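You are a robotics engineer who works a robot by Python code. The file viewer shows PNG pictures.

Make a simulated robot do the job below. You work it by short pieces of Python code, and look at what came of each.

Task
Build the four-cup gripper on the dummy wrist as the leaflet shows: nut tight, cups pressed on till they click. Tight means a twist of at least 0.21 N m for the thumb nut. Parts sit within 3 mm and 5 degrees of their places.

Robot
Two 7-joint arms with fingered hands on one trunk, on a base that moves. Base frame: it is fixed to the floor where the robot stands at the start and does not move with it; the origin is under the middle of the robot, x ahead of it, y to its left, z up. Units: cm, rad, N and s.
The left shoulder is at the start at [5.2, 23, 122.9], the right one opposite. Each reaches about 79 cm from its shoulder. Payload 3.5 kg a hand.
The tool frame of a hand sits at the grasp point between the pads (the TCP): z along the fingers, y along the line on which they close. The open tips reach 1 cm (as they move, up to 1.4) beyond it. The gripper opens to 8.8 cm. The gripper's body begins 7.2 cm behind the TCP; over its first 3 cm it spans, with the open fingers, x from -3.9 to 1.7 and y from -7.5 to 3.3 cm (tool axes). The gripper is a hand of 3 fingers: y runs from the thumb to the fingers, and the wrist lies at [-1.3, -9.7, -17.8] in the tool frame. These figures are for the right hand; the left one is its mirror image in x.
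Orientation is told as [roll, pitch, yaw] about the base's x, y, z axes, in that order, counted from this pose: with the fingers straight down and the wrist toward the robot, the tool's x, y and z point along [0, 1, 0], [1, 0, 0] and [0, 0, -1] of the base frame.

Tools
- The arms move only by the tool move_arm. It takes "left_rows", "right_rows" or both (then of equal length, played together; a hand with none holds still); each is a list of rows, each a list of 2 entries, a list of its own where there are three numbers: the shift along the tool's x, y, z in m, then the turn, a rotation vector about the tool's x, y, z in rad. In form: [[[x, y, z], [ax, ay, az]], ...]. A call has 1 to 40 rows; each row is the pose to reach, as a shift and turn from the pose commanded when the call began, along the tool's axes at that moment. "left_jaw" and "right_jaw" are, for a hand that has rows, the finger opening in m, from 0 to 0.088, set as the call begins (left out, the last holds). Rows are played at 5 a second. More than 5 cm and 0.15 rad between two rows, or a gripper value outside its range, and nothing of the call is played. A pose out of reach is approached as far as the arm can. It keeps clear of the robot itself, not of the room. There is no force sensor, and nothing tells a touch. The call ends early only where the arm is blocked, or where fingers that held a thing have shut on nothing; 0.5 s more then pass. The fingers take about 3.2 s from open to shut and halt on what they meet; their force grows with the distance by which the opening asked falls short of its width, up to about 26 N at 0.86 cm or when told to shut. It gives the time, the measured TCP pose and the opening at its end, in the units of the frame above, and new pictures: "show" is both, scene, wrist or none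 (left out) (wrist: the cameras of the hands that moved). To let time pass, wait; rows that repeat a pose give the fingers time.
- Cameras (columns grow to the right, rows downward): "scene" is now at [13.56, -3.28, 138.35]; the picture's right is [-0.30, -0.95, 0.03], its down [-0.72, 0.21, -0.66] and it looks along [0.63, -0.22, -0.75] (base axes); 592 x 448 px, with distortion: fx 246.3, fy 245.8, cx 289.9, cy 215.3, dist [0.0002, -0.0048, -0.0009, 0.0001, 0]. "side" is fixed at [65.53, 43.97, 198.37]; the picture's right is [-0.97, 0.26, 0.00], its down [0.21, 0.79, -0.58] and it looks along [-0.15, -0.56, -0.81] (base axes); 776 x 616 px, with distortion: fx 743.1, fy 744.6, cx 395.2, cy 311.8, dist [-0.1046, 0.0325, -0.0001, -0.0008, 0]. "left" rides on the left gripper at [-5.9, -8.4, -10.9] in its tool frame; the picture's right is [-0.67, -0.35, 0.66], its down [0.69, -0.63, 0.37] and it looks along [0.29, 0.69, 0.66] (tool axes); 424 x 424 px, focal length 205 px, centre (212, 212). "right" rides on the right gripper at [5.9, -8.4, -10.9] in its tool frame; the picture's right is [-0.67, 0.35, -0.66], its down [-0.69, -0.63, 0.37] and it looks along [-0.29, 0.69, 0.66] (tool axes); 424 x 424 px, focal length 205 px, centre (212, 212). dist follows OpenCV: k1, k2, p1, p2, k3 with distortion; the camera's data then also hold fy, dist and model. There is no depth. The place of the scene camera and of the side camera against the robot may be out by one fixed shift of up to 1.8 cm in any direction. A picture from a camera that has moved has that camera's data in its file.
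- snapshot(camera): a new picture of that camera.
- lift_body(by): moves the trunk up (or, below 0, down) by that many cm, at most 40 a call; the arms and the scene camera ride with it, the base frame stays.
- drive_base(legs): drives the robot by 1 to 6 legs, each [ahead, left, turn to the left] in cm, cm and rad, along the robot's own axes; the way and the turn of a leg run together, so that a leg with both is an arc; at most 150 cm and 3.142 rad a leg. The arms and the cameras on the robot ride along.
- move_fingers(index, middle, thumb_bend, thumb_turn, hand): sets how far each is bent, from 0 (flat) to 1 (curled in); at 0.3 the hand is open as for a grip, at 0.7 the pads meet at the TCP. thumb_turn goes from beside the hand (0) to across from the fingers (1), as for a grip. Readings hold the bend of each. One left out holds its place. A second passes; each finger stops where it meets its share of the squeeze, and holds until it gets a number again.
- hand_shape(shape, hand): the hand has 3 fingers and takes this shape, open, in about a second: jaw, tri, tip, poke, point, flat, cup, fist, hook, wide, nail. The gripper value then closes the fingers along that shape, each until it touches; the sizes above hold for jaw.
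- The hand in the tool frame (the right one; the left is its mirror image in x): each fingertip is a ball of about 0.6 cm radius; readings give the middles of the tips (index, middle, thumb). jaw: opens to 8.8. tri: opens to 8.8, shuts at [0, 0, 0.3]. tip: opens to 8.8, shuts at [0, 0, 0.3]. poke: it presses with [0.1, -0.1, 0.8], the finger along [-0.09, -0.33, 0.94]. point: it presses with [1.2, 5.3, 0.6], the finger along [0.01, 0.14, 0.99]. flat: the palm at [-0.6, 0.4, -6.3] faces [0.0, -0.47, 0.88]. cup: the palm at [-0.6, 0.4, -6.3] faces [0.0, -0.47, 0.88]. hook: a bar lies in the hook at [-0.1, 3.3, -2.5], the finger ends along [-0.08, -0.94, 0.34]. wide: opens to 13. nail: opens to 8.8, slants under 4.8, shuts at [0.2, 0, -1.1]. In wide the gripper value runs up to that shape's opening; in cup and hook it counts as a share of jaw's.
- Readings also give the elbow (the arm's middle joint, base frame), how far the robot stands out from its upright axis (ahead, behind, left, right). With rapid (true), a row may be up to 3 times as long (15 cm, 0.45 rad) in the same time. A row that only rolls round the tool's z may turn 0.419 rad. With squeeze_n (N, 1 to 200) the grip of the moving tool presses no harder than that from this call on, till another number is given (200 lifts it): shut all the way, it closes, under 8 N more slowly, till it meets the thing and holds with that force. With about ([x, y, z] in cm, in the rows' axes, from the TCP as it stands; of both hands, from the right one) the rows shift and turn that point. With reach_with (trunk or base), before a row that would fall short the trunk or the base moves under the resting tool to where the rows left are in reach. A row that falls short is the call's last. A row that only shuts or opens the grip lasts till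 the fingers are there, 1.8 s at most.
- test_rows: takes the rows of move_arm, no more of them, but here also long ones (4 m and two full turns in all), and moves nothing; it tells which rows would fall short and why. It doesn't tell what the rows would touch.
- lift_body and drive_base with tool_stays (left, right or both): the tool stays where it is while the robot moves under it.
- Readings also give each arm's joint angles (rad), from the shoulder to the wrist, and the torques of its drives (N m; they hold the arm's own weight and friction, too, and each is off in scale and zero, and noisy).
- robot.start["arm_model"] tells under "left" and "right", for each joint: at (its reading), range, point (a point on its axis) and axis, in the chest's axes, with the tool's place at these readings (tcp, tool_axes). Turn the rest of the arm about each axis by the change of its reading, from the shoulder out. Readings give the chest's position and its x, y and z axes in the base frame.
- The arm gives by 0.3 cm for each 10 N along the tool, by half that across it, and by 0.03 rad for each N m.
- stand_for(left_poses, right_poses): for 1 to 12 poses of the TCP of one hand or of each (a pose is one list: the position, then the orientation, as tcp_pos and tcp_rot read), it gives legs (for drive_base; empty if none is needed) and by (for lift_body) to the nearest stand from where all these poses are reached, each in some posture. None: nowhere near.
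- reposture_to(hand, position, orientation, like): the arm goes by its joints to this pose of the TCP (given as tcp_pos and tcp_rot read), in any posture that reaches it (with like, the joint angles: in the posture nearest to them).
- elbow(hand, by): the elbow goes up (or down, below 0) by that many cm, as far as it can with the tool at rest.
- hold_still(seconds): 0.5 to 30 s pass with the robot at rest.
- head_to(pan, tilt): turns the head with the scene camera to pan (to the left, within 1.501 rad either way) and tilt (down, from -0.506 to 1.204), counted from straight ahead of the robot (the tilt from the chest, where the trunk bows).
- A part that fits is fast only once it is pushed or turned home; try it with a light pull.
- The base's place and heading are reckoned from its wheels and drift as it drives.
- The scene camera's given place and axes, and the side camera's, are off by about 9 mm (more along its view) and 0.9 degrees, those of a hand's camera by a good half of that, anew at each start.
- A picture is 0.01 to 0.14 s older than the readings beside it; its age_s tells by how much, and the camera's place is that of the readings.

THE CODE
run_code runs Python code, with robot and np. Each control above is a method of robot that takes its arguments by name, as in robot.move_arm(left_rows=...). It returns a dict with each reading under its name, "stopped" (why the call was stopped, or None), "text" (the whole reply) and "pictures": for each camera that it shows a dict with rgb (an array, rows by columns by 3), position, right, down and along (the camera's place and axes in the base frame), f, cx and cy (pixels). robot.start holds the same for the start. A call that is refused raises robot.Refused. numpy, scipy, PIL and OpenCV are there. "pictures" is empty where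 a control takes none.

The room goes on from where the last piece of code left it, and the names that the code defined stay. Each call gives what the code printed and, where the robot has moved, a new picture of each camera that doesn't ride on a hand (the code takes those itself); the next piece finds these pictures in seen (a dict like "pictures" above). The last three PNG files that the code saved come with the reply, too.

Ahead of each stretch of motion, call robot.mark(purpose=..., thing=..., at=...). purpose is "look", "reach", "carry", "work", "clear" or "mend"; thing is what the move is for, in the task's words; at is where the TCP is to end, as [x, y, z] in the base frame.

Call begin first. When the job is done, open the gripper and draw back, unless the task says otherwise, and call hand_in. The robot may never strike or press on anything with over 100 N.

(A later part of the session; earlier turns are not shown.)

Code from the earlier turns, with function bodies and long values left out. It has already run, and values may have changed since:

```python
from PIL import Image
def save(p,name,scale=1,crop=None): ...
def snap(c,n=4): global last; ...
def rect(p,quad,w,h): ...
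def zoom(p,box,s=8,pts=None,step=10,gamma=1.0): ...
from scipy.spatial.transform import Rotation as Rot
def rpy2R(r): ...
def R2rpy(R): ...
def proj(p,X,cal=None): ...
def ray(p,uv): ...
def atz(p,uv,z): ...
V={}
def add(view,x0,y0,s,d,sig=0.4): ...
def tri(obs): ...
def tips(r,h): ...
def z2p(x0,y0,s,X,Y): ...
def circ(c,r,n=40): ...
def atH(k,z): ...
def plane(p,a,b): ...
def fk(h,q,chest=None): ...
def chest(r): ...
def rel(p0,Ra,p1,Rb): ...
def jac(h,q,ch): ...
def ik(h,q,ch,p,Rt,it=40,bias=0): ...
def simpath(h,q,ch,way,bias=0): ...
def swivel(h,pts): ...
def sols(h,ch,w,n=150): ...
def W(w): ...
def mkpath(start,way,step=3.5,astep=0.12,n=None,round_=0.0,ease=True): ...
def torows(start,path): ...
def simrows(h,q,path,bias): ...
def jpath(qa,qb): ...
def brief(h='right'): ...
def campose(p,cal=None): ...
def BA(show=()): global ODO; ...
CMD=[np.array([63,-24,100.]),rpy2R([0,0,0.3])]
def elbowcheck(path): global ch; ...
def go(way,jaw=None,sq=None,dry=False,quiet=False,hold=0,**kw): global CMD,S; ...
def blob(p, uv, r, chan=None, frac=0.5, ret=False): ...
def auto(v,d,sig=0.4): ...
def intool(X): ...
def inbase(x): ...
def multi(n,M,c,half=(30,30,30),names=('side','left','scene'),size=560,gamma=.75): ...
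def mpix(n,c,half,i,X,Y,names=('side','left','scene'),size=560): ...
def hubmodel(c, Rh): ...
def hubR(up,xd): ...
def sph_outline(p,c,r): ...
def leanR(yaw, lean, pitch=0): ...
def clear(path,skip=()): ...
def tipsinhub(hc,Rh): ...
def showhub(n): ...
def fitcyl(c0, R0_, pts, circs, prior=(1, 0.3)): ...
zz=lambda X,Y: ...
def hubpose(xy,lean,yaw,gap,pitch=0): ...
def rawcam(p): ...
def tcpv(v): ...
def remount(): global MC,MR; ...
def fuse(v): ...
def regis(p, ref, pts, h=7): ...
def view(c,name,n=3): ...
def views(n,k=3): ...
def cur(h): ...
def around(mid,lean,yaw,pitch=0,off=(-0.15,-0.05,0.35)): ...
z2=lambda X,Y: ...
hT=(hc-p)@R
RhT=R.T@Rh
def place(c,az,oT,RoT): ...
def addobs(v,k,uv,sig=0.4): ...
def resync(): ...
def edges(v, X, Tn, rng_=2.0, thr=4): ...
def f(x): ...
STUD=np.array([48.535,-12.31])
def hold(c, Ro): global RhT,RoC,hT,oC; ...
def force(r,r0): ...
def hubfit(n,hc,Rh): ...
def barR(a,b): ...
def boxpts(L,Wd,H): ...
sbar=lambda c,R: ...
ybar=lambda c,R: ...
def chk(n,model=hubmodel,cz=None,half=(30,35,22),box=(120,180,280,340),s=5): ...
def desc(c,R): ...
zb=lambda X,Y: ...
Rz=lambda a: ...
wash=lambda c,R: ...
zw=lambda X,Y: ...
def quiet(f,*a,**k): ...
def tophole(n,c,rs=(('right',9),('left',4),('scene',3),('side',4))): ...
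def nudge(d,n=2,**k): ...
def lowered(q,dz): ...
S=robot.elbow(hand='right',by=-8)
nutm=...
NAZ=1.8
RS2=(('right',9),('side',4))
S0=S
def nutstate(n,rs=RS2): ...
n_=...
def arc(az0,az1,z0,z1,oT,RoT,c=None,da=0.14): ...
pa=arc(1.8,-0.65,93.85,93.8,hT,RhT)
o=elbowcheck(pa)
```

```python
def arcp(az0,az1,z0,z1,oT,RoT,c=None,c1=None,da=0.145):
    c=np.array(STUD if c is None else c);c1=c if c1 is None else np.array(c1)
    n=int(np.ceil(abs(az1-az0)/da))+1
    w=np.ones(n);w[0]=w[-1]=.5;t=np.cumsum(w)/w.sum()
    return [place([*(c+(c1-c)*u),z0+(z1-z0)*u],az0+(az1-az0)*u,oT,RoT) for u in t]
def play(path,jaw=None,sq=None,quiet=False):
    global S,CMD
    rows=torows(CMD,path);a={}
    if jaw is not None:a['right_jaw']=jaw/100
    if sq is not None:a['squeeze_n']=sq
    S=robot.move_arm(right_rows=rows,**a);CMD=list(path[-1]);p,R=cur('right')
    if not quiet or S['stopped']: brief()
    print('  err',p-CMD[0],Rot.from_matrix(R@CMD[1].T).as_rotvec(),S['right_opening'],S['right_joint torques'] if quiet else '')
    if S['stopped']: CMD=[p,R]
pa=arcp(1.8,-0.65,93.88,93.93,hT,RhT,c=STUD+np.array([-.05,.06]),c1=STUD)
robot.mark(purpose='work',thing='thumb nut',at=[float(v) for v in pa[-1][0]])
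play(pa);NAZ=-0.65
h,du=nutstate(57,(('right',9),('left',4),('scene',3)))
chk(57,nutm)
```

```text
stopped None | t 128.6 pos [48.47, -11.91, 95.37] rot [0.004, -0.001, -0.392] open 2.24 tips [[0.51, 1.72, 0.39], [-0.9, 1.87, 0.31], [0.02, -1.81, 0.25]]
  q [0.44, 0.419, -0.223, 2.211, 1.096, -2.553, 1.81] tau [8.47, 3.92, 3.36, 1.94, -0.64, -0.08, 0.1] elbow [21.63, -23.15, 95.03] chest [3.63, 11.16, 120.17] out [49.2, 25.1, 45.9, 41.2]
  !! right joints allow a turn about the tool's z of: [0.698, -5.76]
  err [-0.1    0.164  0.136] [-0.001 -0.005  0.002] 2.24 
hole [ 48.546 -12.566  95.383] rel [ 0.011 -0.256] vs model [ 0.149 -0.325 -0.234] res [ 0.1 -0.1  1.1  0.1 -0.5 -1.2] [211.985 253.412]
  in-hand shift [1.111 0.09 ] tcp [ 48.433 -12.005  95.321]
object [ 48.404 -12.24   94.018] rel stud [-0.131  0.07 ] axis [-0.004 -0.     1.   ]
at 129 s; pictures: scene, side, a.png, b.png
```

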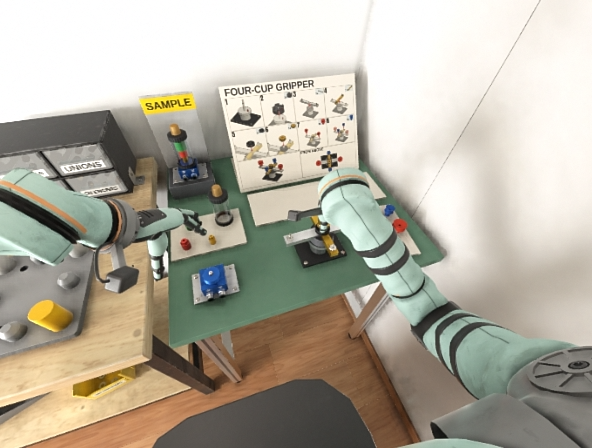

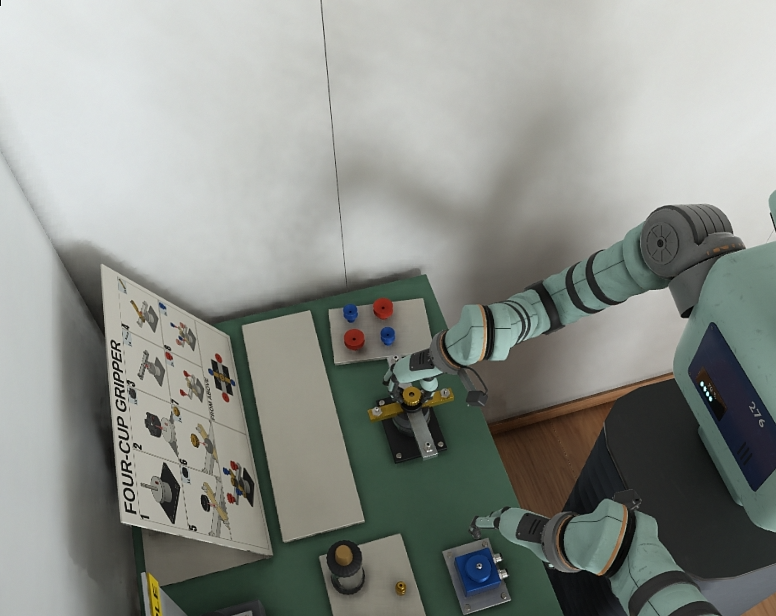

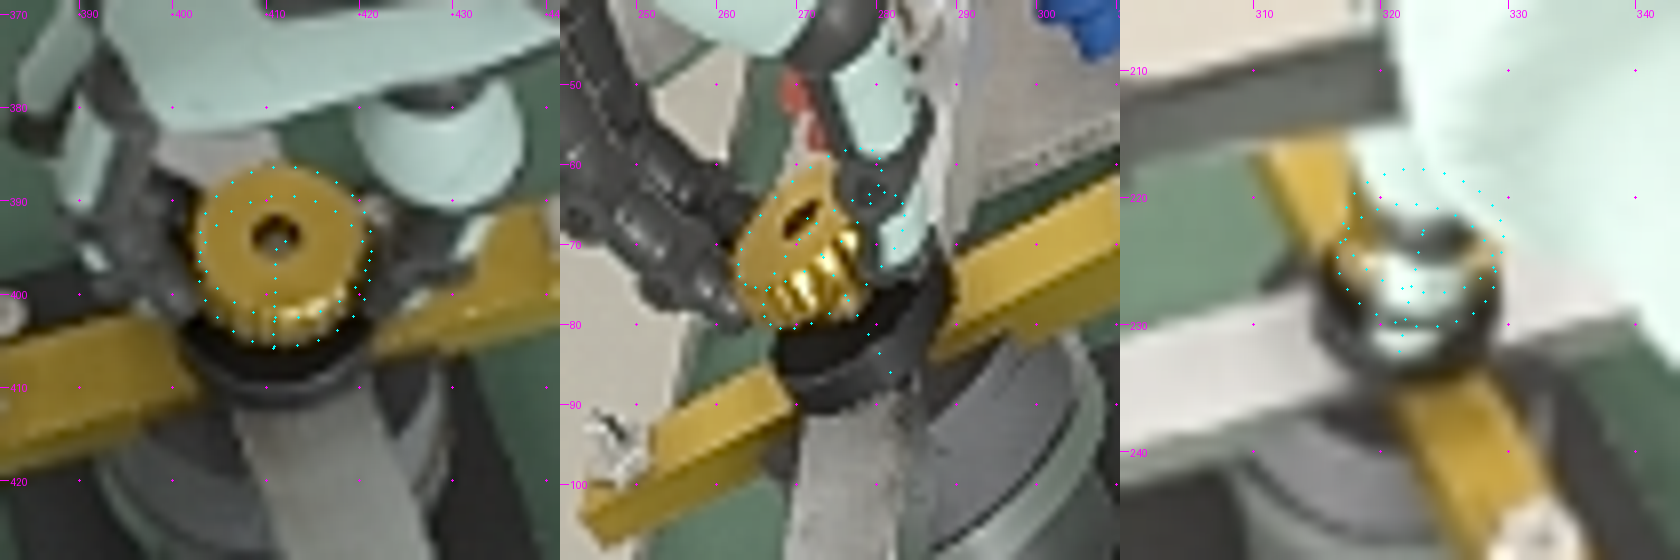

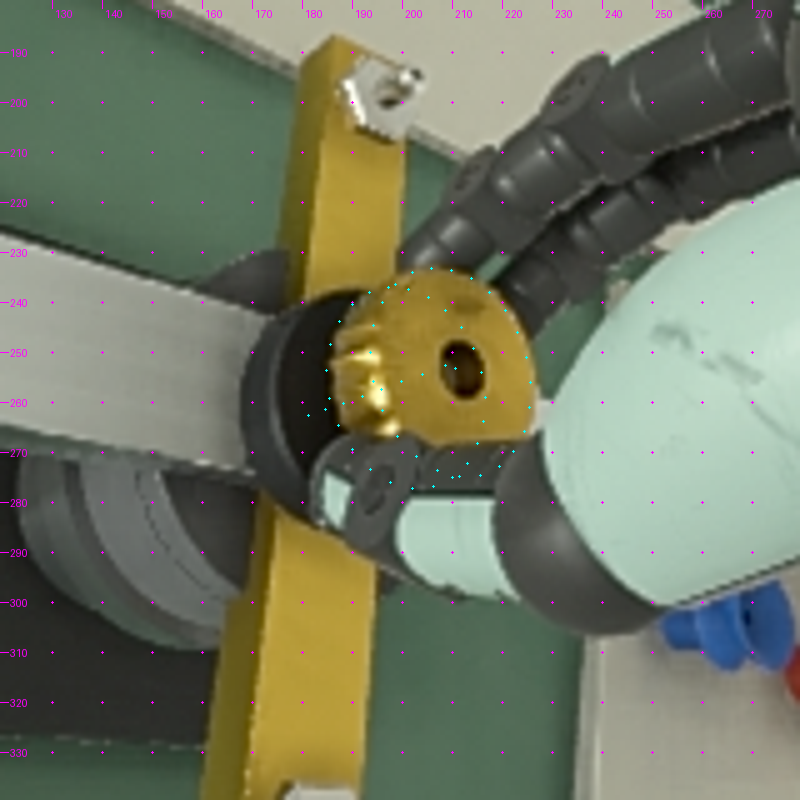

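```python
RS4=(('right',9),('left',4),('side',4))
h,du=nutstate(57,RS4)
h,du=nutstate(57,RS2)
c=np.array([*STUD,95.8])
for n in (56,57):
    print(n,blob(V['side%d'%n],proj(V['side%d'%n],c),4),proj(V['side%d'%n],c))
print('left',blob(V['left57'],proj(V['left57'],c),4),proj(V['left57'],c),proj(V['left57'],c-[0,0,1]),proj(V['side57'],c-[0,0,1]))
multi(57,None,[*STUD,95],(18,22,14)).save('a.png')
zoom(V['right57'],(160,220,240,300),10,gamma=.6).save('b.png')
```

```text
hole [ 48.495 -12.44   95.53 ] rel [-0.04 -0.13] vs model [ 0.097 -0.199 -0.087] res [ 0.  -0.4  0.8 -0.3  0.   0.1] [211.984 253.413]
  in-hand shift [1.111 0.091] tcp [ 48.433 -12.005  95.321]
hole [ 48.487 -12.481  95.482] rel [-0.048 -0.171] vs model [ 0.089 -0.241 -0.136] res [ 0.  0. -0.  0.] [211.987 253.417]
  in-hand shift [1.113 0.095] tcp [ 48.433 -12.005  95.321]
56 [410.915 393.357] [411.157 393.671]
57 [411.133 393.669] [411.157 393.671]
left [270.509  66.939] [270.107  65.983] [273.229  71.309] [411.066 396.789]
at 129 s; pictures: a.png, b.png
```

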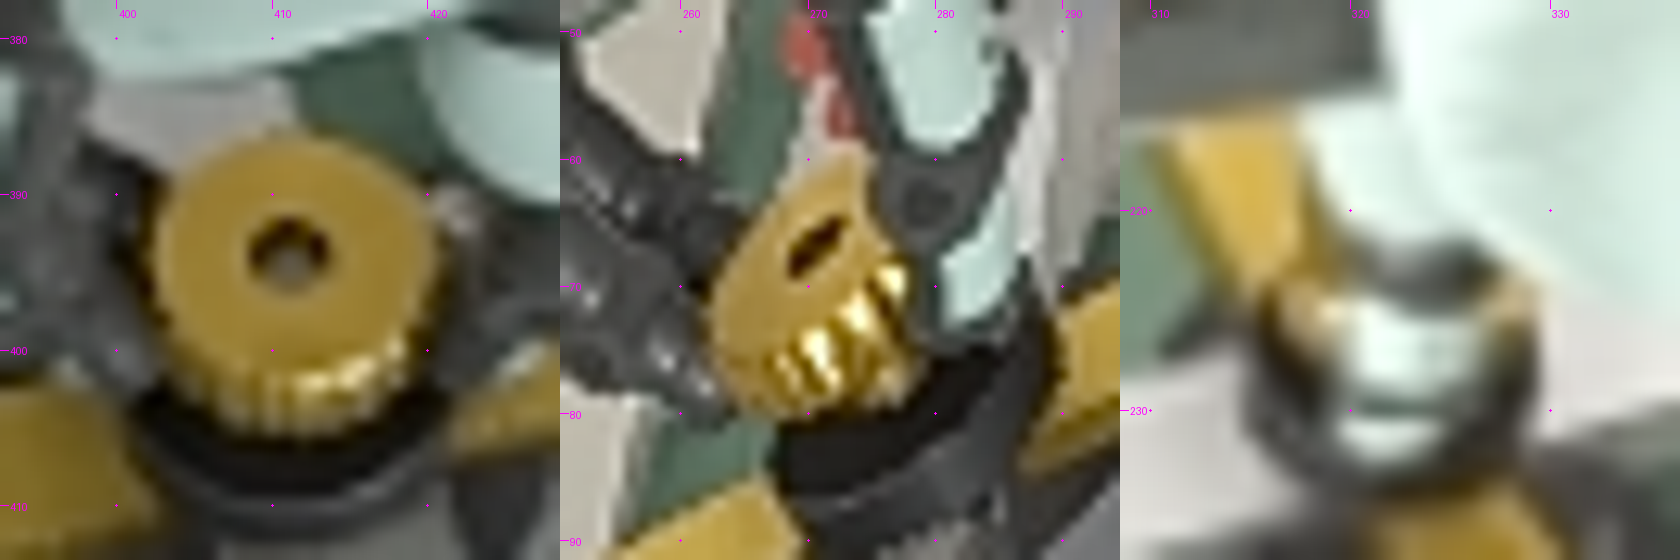

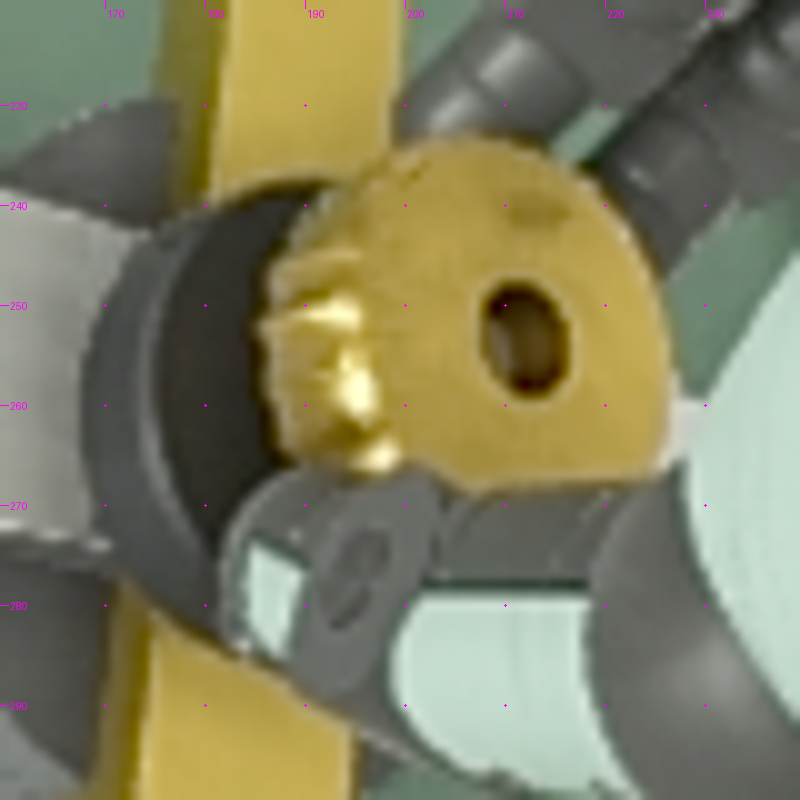

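```python
nT=np.array([-0.2,0.0,0.0]);RnT=rpy2R([0,0,0]).T
print(place([*STUD,95.35],0.5,nT,RnT)[0],R2rpy(place([*STUD,95.35],0.5,nT,RnT)[1]))
for y in (2.2,2.5,2.8,3.1):
    pa=arcp(-0.4,y,95.3,95.35,nT,RnT)
    o=elbowcheck(pa);print(y,len(pa),robot.test_rows(right_rows=torows(CMD,pa))['text'].split('\n')[0])
def twist(r,r0,full=False):
    pos,R,pts,ax=fk('right',r['right_joint angles'],chest(r));c=np.array([*STUD,pos[2]-.3])
    J=np.c_[np.cross(ax,c-pts)/100,ax[:,2]]
    w=1/np.array([.6,.6,.35,.35,.08,.08,.04]);dt=np.array(r['right_joint torques'])-r0['right_joint torques']
    A=J*w[:,None];x=np.linalg.lstsq(A,dt*w,rcond=None)[0];sd=np.sqrt(np.diag(np.linalg.inv(A.T@A)))
    print('applied F',x[:3],'Mz %.3f'%x[3],'sd',sd,'dt',dt,'axz',ax[:,2]);return x
twist(S,S)
```

```text
[ 48.439 -12.134  95.35 ] [0.  0.  0.5]
elbow y min -32.2 (worst -39.6) wrist y -22.0 elbow z 95.6 swivel end 56 err 0.000 q [ 0.81  0.8  -0.44  1.48  2.59 -2.4  -0.61]
2.2 19 every row is in reach
elbow y min -32.2 (worst -39.6) wrist y -22.0 elbow z 95.6 swivel end 61 err 0.000 q [ 0.92  0.81 -0.59  1.39  2.78 -2.58 -0.72]
2.5 21 every row is in reach
elbow y min -32.2 (worst -39.6) wrist y -22.1 elbow z 95.6 swivel end 75 err 0.007 q [ 1.09  0.86 -0.88  1.35  2.86 -2.57 -1.01]
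2.8 24 right hand would fall short: row 24 (row 24: joint 3, 7 at its end (1 is at the shoulder); short by 0.2 cm and 2.269 rad; another posture of the arm reaches the last pose; with reach_with the robot looks for a place from which the rows are in reach)
elbow y min -32.2 (worst -39.6) wrist y -22.1 elbow z 95.6 swivel end 90 err 0.022 q [ 1.29  0.89 -1.22  1.34  2.86 -2.46 -1.38]
3.1 26 right hand would fall short: row 23, 24, 25, 26 (row 23: the arm would meet the robot's body; short by 0.1 cm and 2.269 rad; another posture of the arm reaches the last pose; with reach_with the robot looks for a place from which the rows are in reach)
applied F [0. 0. 0.] Mz 0.000 sd [1.308 0.332 1.023 0.06 ] dt [0. 0. 0. 0. 0. 0. 0.] axz [ 0.296 -0.33  -0.855  0.463  0.698  0.111 -0.796]
at 129 s; pictures: scene, side
```

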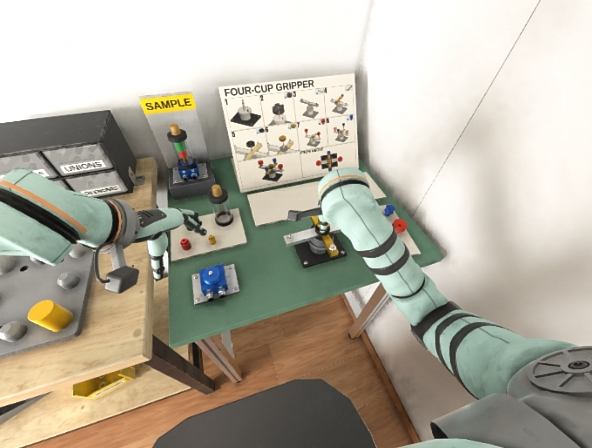

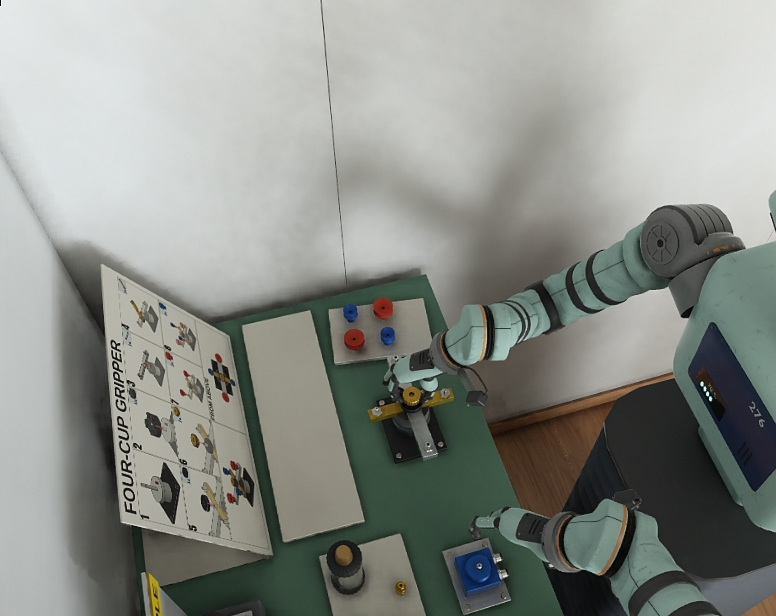

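```python
LOG=[('end1',S)]
pa=arcp(-0.4,2.25,95.3,95.35,nT,RnT)
robot.mark(purpose='work',thing='thumb nut',at=[float(v) for v in pa[-1][0]])
play([tuple(CMD)],jaw=4.2,quiet=True);LOG.append(('open1',S));twist(LOG[0][1],S)
def nuth(n):
    views(n,3);c=np.array([*STUD,95.6]);out=[]
    for v in('left','side'):
        p=V[v+str(n)];u=blob(p,proj(p,c),4);d=proj(p,c+[0,0,1])-proj(p,c);out.append((v,np.round(u,2),round(95.6+(u-proj(p,c))@d/(d@d),3)))
    print(out)
nuth(58)
play(pa)
views(59,2);c=tophole(59,np.array([*STUD,95.65]),RS2);print('in tool',intool(c),intool(np.array([*STUD,95.65])))
multi(58,None,[*STUD,95],(18,22,14)).save('a.png')
zoom(V['right59'],(150,200,270,320),7,gamma=.6).save('b.png')
```

```text
err [ 0.16   0.094 -0.084] [-0.002 -0.004  0.002] 4.02 [8.29, 4.17, 3.5, 3.16, -0.41, -0.11, 0.03]
applied F [ 4.299 -0.639 -3.168] Mz -0.029 sd [1.308 0.332 1.023 0.06 ] dt [ 0.18 -0.25 -0.14 -1.22 -0.23  0.03  0.07] axz [ 0.296 -0.33  -0.855  0.463  0.698  0.111 -0.796]
[('left', array([270.87,  66.73]), np.float64(95.665)), ('side', array([411.12, 393.64]), np.float64(95.808))]
stopped None | t 134.4 pos [48.52, -12.42, 95.36] rot [-0.007, -0.003, 2.248] open 4.03 tips [[0.47, 2.7, 0.4], [-1.06, 2.63, 0.32], [0.04, -2.72, 0.27]]
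  q [0.82, 0.801, -0.436, 1.491, 2.632, -2.443, -0.597] tau [11.7, 7.08, 6.0, 2.34, 0.11, 0.26, 0.03] elbow [29.55, -30.6, 106.57] chest [3.77, 11.15, 119.96] out [56.4, 25.1, 45.8, 49.3]
  !! right joints allow a turn about the tool's z of: [2.793, -2.967]
  err [0.141 0.016 0.01 ] [ 0.007 -0.004 -0.002] 4.03 
hole [ 48.521 -12.293  95.829] rel [-0.014  0.017] vs model [-0.014  0.017  0.179] res [ 0.   0.1  0.2 -0. ] [211.915 252.465]
in tool [-0.194  0.032 -0.49 ] [-0.193  0.01  -0.311]
at 134 s; pictures: scene, side, a.png, b.png
```

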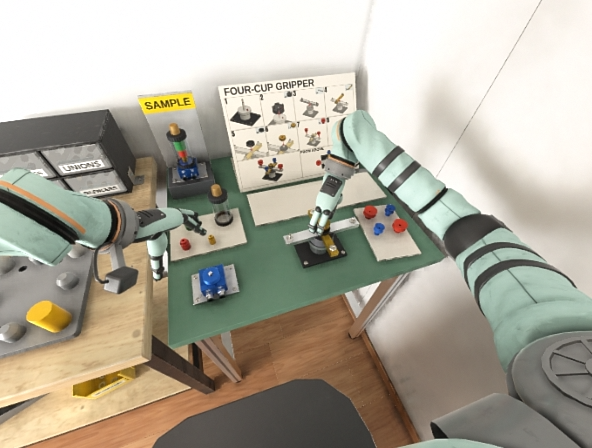

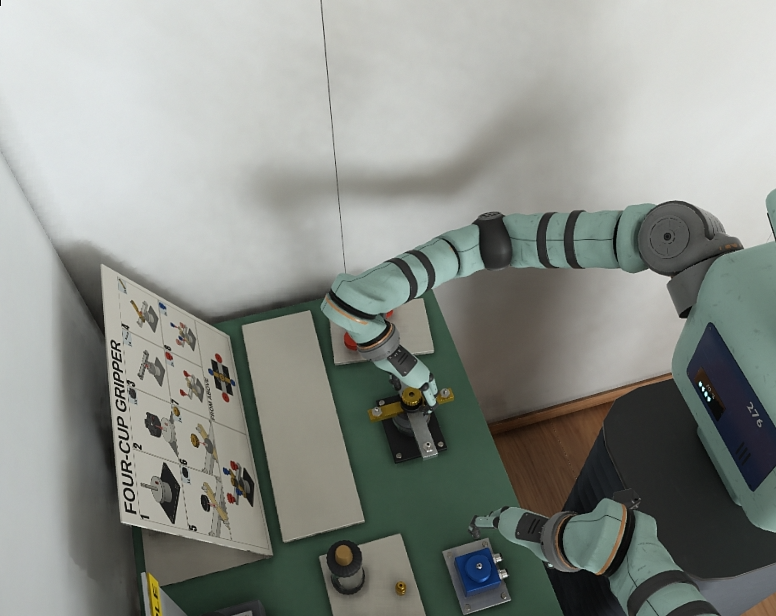

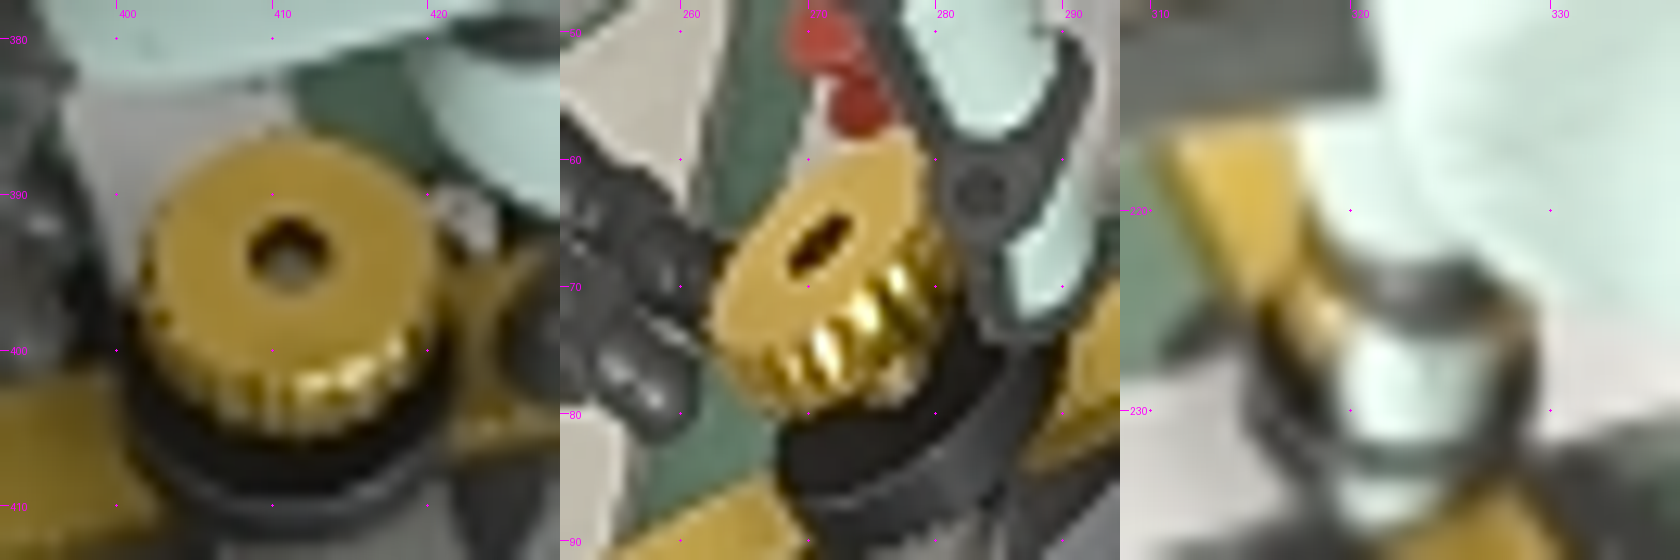

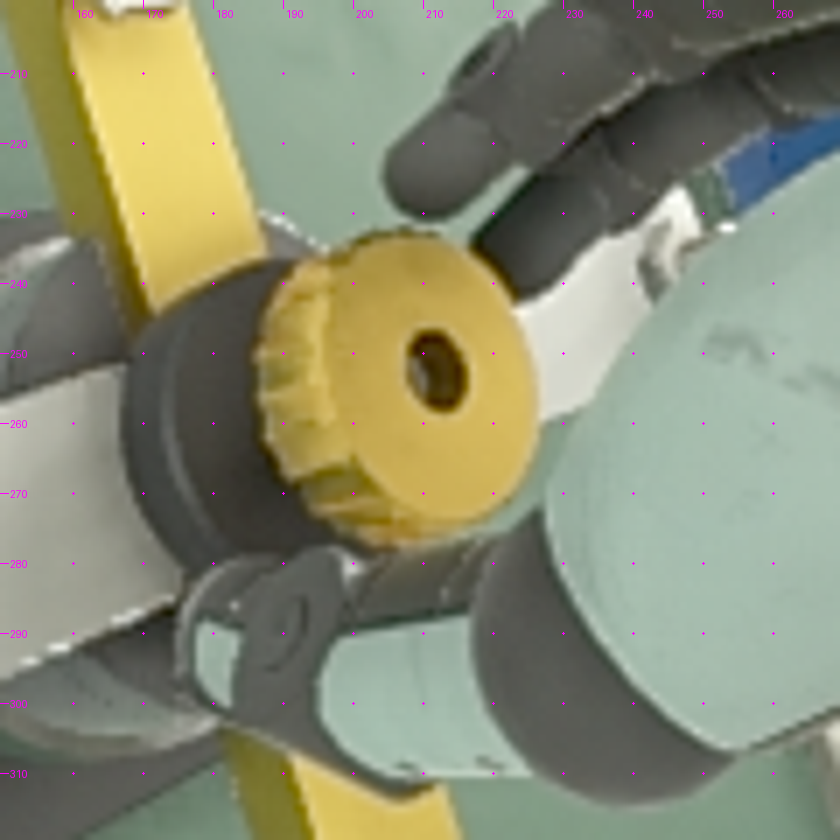

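```python
pa=arcp(2.25,-0.4,95.35,95.25,nT,RnT)
robot.mark(purpose='work',thing='thumb nut',at=[float(v) for v in pa[-1][0]])
play([tuple(CMD)],jaw=1.5,sq=12,quiet=True);LOG.append(('grip2',S));print(S['right_fingertips'])
view('right','right60',2)
play(pa);LOG.append(('end2',S));twist(S,LOG[0][1])
nuth(61)
multi(61,None,[*STUD,95],(18,22,14)).save('a.png')
def pair(ns,box=(160,215,250,305),s=7,gamma=.6,cam='right'):
    ims=[zoom(V[cam+str(n)],box,s,gamma=gamma) for n in ns];w,h=ims[0].size;im=Image.new('RGB',(w*len(ims),h))
    for i,m in enumerate(ims):im.paste(m,(i*w,0))
    return im
pair((60,61)).save('b.png')
```

```text
err [ 0.151  0.006 -0.04 ] [ 0.005 -0.003 -0.003] 2.47 [12.68, 8.13, 5.75, 2.55, 0.31, 0.3, 0.07]
[[0.65, 1.85, 0.28], [-0.93, 1.71, 0.34], [-0.02, -1.78, 0.17]]
stopped None | t 139.9 pos [48.64, -12.04, 95.19] rot [0.0, -0.005, -0.404] open 2.21 tips [[0.52, 1.66, 0.34], [-1.0, 1.72, 0.32], [-0.01, -1.77, 0.3]]
  q [0.476, 0.548, -0.314, 2.217, 1.183, -2.536, 1.96] tau [9.24, 4.91, 4.51, 2.25, -0.64, -0.03, 0.08] elbow [22.42, -26.1, 96.68] chest [3.64, 11.17, 119.96] out [49.1, 25.1, 45.8, 44.8]
  !! right joints allow a turn about the tool's z of: [0.698, -5.76]
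  err [ 0.027  0.086 -0.06 ] [-0.002 -0.005 -0.004] 2.21 
applied F [0.141 0.288 1.92 ] Mz 0.054 sd [1.282 0.358 1.022 0.062] dt [ 0.77  0.99  1.15  0.31  0.    0.05 -0.02] axz [ 0.295 -0.361 -0.785  0.59   0.623  0.093 -0.793]
[('left', array([270.76,  67.11]), np.float64(95.612)), ('side', array([411.18, 393.82]), np.float64(95.752))]
at 140 s; pictures: scene, side, a.png, b.png
```

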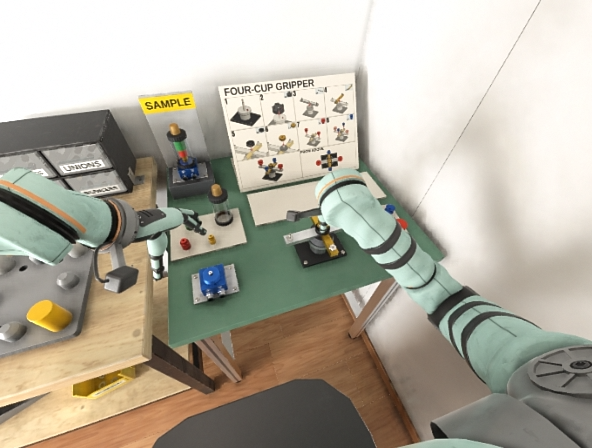

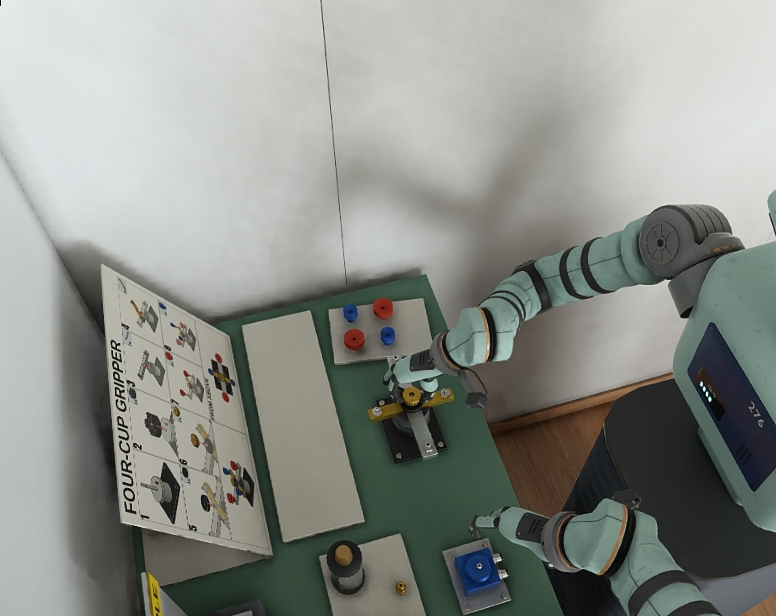

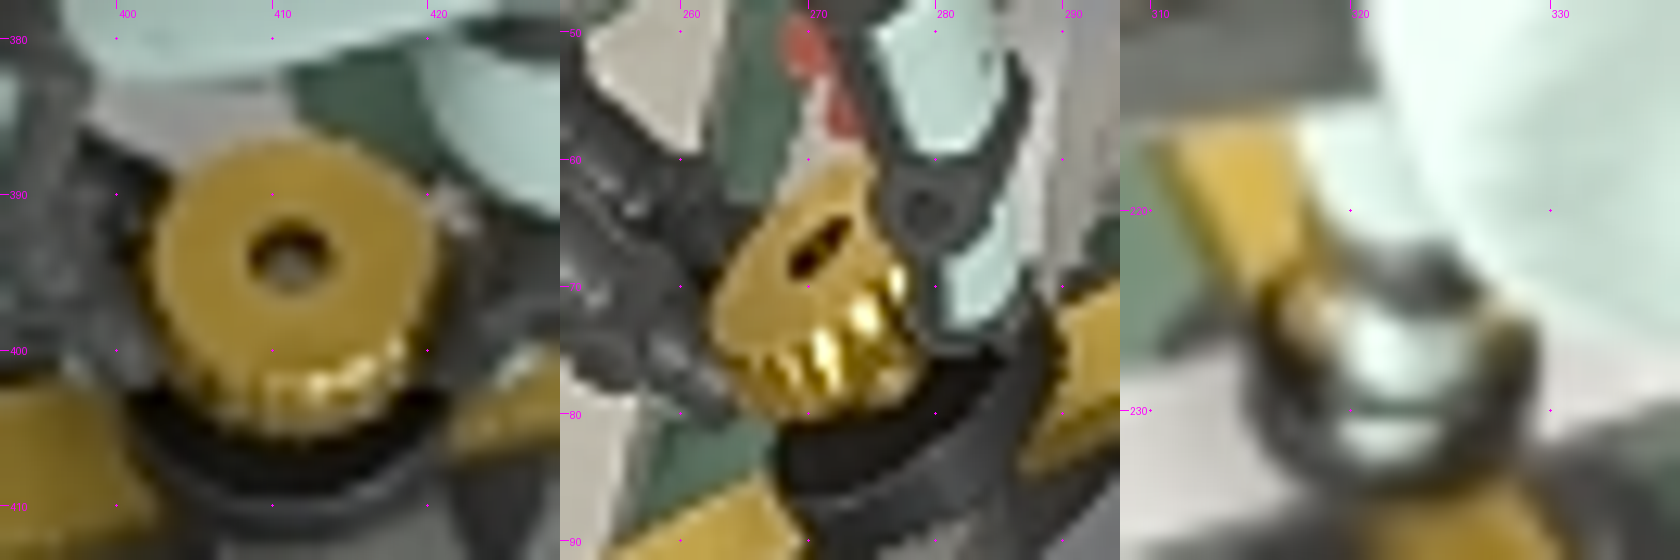

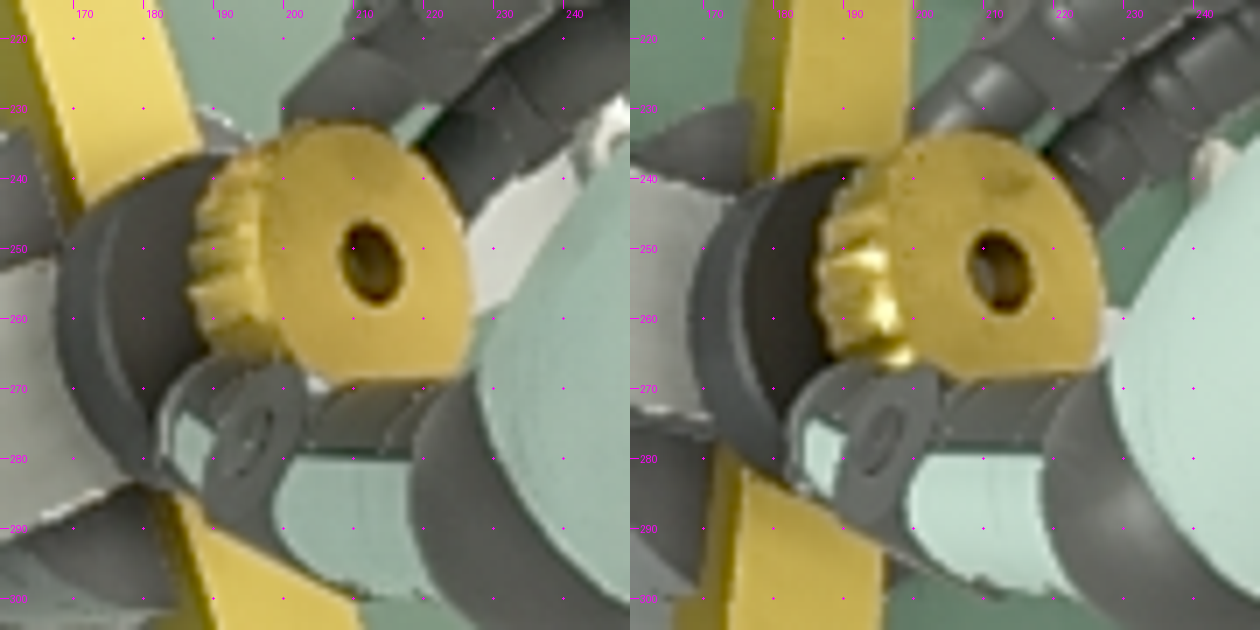

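```python
def stroke(k,n,y1=2.25,y0=-0.4,z=95.3,sq=12,dz=0.07):
    ya=R2rpy(CMD[1])[2]
    pb=arcp(ya,y1,CMD[0][2],z,nT,RnT);o=elbowcheck(pb)
    assert o[:,0].min()>-37 and o[:,5].max()<1e-3
    t=robot.test_rows(right_rows=torows(CMD,pb))['text'].split('\n')[0];assert t.startswith('every'),t
    robot.mark(purpose='work',thing='thumb nut',at=[float(v) for v in pb[-1][0]])
    Sg=S;play([tuple(CMD)],jaw=4.0,quiet=True);LOG.append(('open%d'%(k-1),S));twist(Sg,S)
    nuth(n)
    play(pb,quiet=True);print(S['right_elbow'],S['right_joint angles'])
    assert not S['stopped']
    pa=arcp(y1,y0,z,z-dz,nT,RnT);o=elbowcheck(pa)
    assert o[:,0].min()>-37.5 and o[:,5].max()<1e-3
    t=robot.test_rows(right_rows=torows(CMD,pa))['text'].split('\n')[0];assert t.startswith('every'),t
    robot.mark(purpose='work',thing='thumb nut',at=[float(v) for v in pa[-1][0]])
    play([tuple(CMD)],jaw=1.5,sq=sq,quiet=True);LOG.append(('grip%d'%k,S));print(S['right_fingertips'])
    view('right','right%d'%(n+1),2)
    play(pa);LOG.append(('end%d'%k,S));twist(S,Sg)
    nuth(n+2)
    multi(n+2,None,[*STUD,95],(18,22,14)).save('a.png');pair((n+1,n+2)).save('b.png')
stroke(3,62)
```

```text
elbow y min -33.7 (worst -39.6) wrist y -22.1 elbow z 97.6 swivel end 59 err 0.000 q [ 0.85  0.83 -0.5   1.46  2.62 -2.37 -0.67]
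  err [-0.083  0.076 -0.09 ] [-0.003 -0.002 -0.002] 3.88 [8.94, 4.29, 4.25, 2.64, -0.43, -0.13, 0.02]
applied F [ 3.139  0.047 -0.935] Mz -0.008 sd [1.282 0.358 1.022 0.062] dt [ 0.3   0.62  0.26 -0.39 -0.21  0.1   0.06] axz [ 0.295 -0.361 -0.785  0.59   0.623  0.093 -0.793]
[('left', array([270.98,  66.95]), np.float64(95.625)), ('side', array([411.21, 393.91]), np.float64(95.723))]
  err [-0.019 -0.204 -0.03 ] [ 0.005  0.002 -0.   ] 3.95 [12.46, 8.05, 5.73, 1.88, 0.2, 0.16, 0.03]
[29.59, -30.71, 107.22] [0.834, 0.831, -0.482, 1.489, 2.623, -2.382, -0.649]
elbow y min -33.9 (worst -39.7) wrist y -22.1 elbow z 99.1 swivel end 45 err 0.000 q [ 0.52  0.67 -0.39  2.21  1.24 -2.46  2.03]
  err [-0.009 -0.244 -0.05 ] [ 0.005  0.002 -0.002] 2.73 [12.25, 7.12, 6.1, 2.07, 0.19, 0.3, 0.03]
[[0.51, 1.82, 0.3], [-0.93, 2.06, 0.32], [0.03, -1.8, 0.24]]
stopped None | t 151.0 pos [48.64, -11.94, 95.25] rot [-0.003, -0.001, -0.402] open 2.38 tips [[0.6, 1.66, 0.28], [-1.04, 1.84, 0.29], [-0.02, -1.8, 0.16]]
  q [0.508, 0.635, -0.372, 2.217, 1.237, -2.494, 2.023] tau [8.71, 7.37, 6.32, 2.19, -1.39, -0.83, -0.02] elbow [22.87, -28.67, 98.72] chest [3.74, 11.19, 120.18] out [49.1, 25.1, 45.9, 46.9]
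  !! right joints allow a turn about the tool's z of: [0.175, -5.76]
  err [0.027 0.186 0.02 ] [-0.003  0.    -0.002] 2.38 
applied F [-0.405 -4.22   2.529] Mz -0.002 sd [1.219 0.383 1.029 0.062] dt [-0.53  2.46  1.81 -0.06 -0.75 -0.8  -0.1 ] axz [ 0.296 -0.389 -0.727  0.669  0.562  0.073 -0.796]
[('left', array([271.06,  67.22]), np.float64(95.554)), ('side', array([411.14, 394.15]), np.float64(95.648))]
at 151 s; pictures: scene, side, a.png, b.png
```

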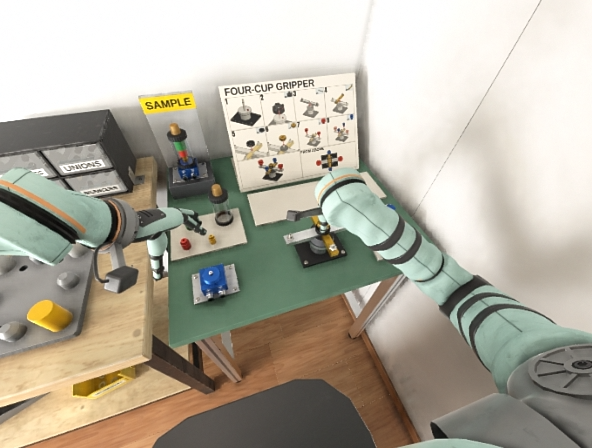

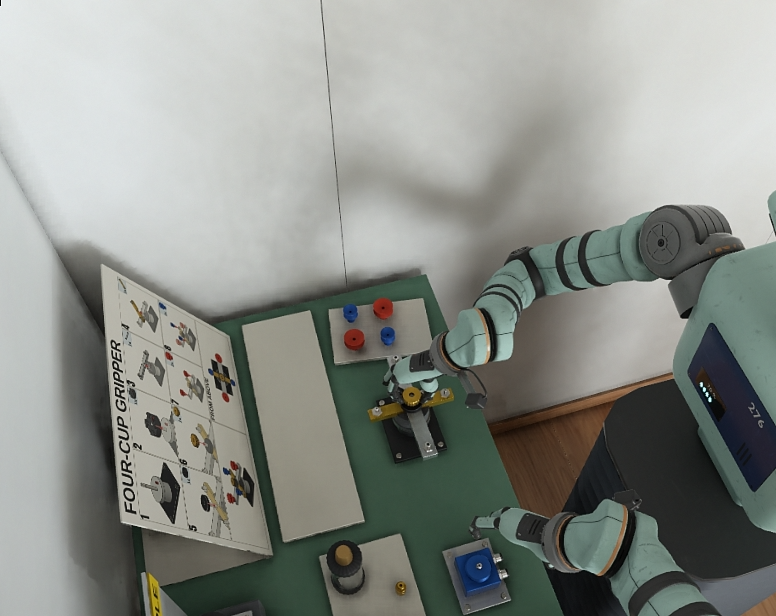

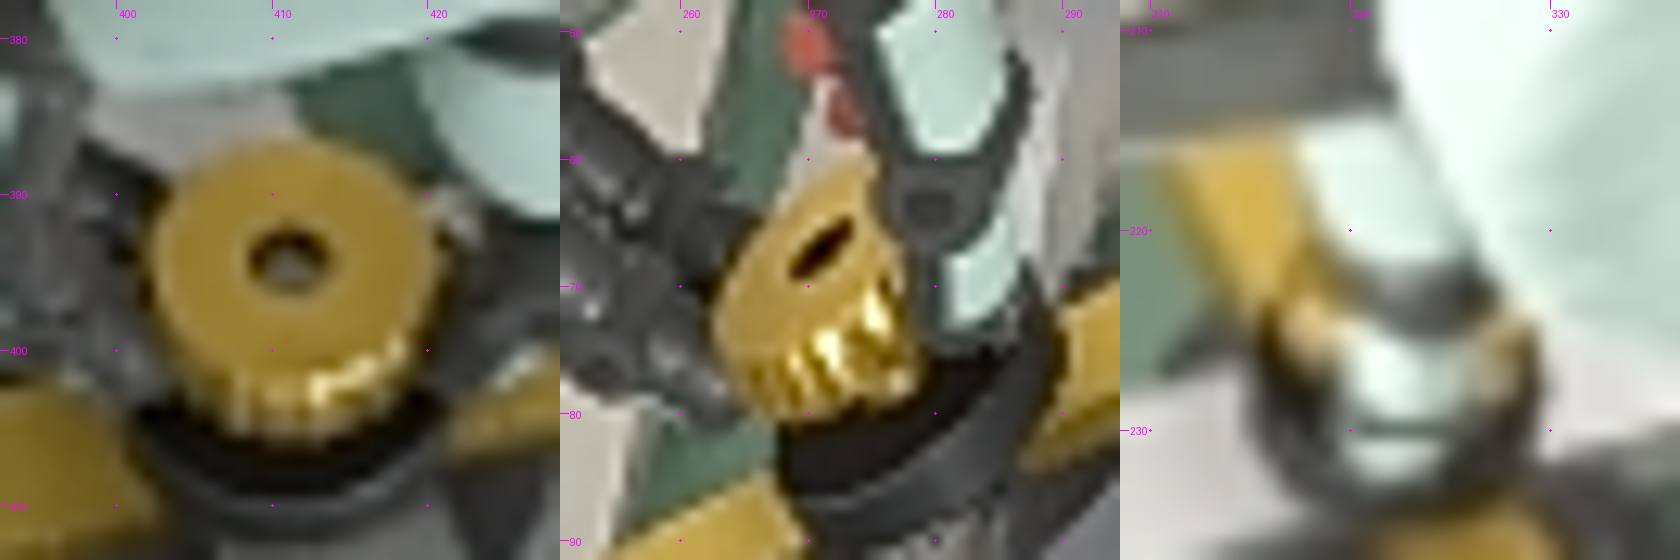

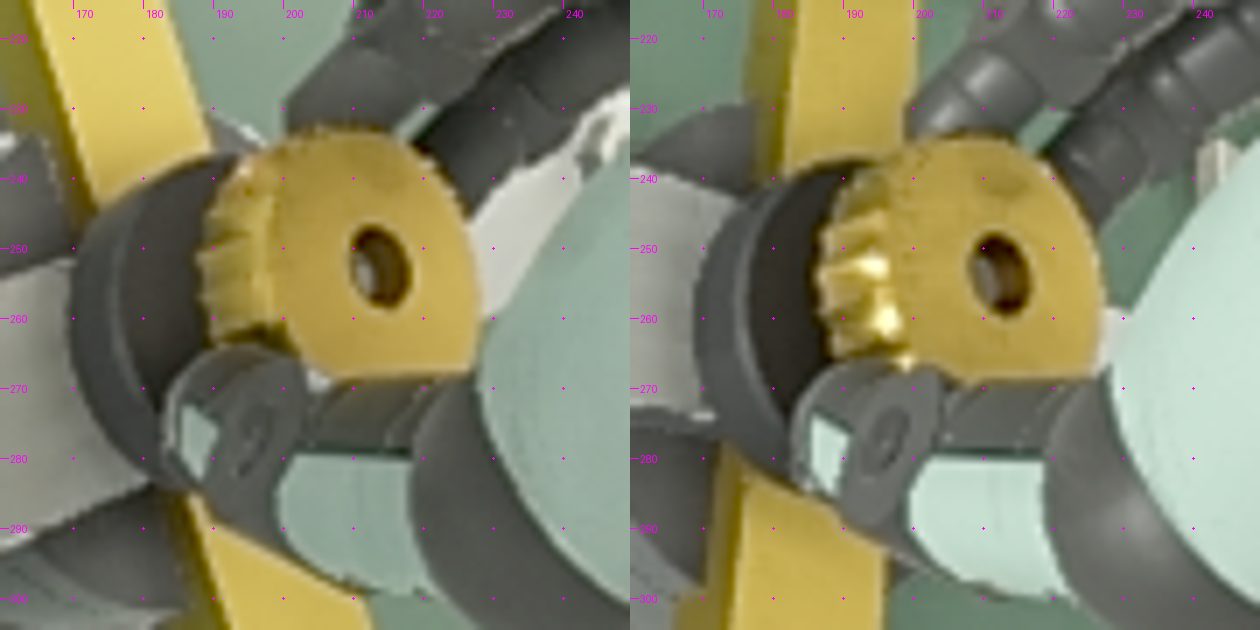

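```python
stroke(4,65,y0=-0.35,z=95.3)
```

```text
elbow y min -34.7 (worst -39.6) wrist y -22.1 elbow z 99.2 swivel end 61 err 0.000 q [ 0.86  0.85 -0.54  1.47  2.61 -2.32 -0.71]
  err [-0.113 -0.034  0.   ] [-0.003  0.    -0.   ] 3.95 [8.46, 5.68, 4.67, 2.77, -0.44, -0.14, 0.01]
applied F [ 3.102 -3.722  1.191] Mz -0.000 sd [1.219 0.383 1.029 0.062] dt [ 0.25  1.69  1.65 -0.58 -0.95 -0.69 -0.03] axz [ 0.296 -0.389 -0.727  0.669  0.562  0.073 -0.796]
[('left', array([271.13,  67.19]), np.float64(95.584)), ('side', array([411.16, 394.15]), np.float64(95.648))]
  err [ 0.091 -0.124 -0.25 ] [ 0.004  0.002 -0.002] 3.94 [11.84, 7.59, 6.16, 2.19, 0.09, 0.26, 0.07]
[29.65, -31.05, 108.18] [0.848, 0.85, -0.52, 1.482, 2.615, -2.337, -0.688]
elbow y min -35.0 (worst -39.7) wrist y -22.1 elbow z 101.0 swivel end 51 err 0.000 q [ 0.54  0.76 -0.44  2.22  1.24 -2.33  1.99]
  err [ 0.111 -0.094 -0.23 ] [ 0.004  0.002 -0.004] 2.51 [13.02, 7.92, 6.13, 2.19, 0.31, 0.29, 0.05]
[[0.42, 1.85, 0.34], [-0.98, 1.78, 0.23], [0.02, -1.69, 0.22]]
stopped None | t 161.9 pos [48.67, -12.0, 95.14] rot [0.004, 0.0, -0.355] open 2.32 tips [[0.43, 1.72, 0.34], [-0.88, 1.79, 0.32], [-0.09, -1.76, 0.23]]
  q [0.518, 0.707, -0.403, 2.225, 1.232, -2.382, 1.974] tau [10.4, 6.48, 6.28, 1.83, -1.31, -0.59, 0.06] elbow [23.13, -30.1, 99.84] chest [3.63, 11.21, 119.91] out [49.3, 25.1, 45.9, 48.6]
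  !! right joints allow a turn about the tool's z of: [0.175, -5.585]
  err [ 0.066  0.122 -0.09 ] [ 0.004 -0.001 -0.005] 2.32 
applied F [ 1.766  1.495 -0.35 ] Mz -0.012 sd [1.12  0.38  1.02  0.059] dt [ 1.69 -0.89 -0.04 -0.36  0.08  0.24  0.08] axz [ 0.296 -0.397 -0.681  0.722  0.513  0.085 -0.797]
[('left', array([271.19,  67.27]), np.float64(95.548)), ('side', array([411.09, 393.84]), np.float64(95.746))]
at 162 s; pictures: scene, side, a.png, b.png
```

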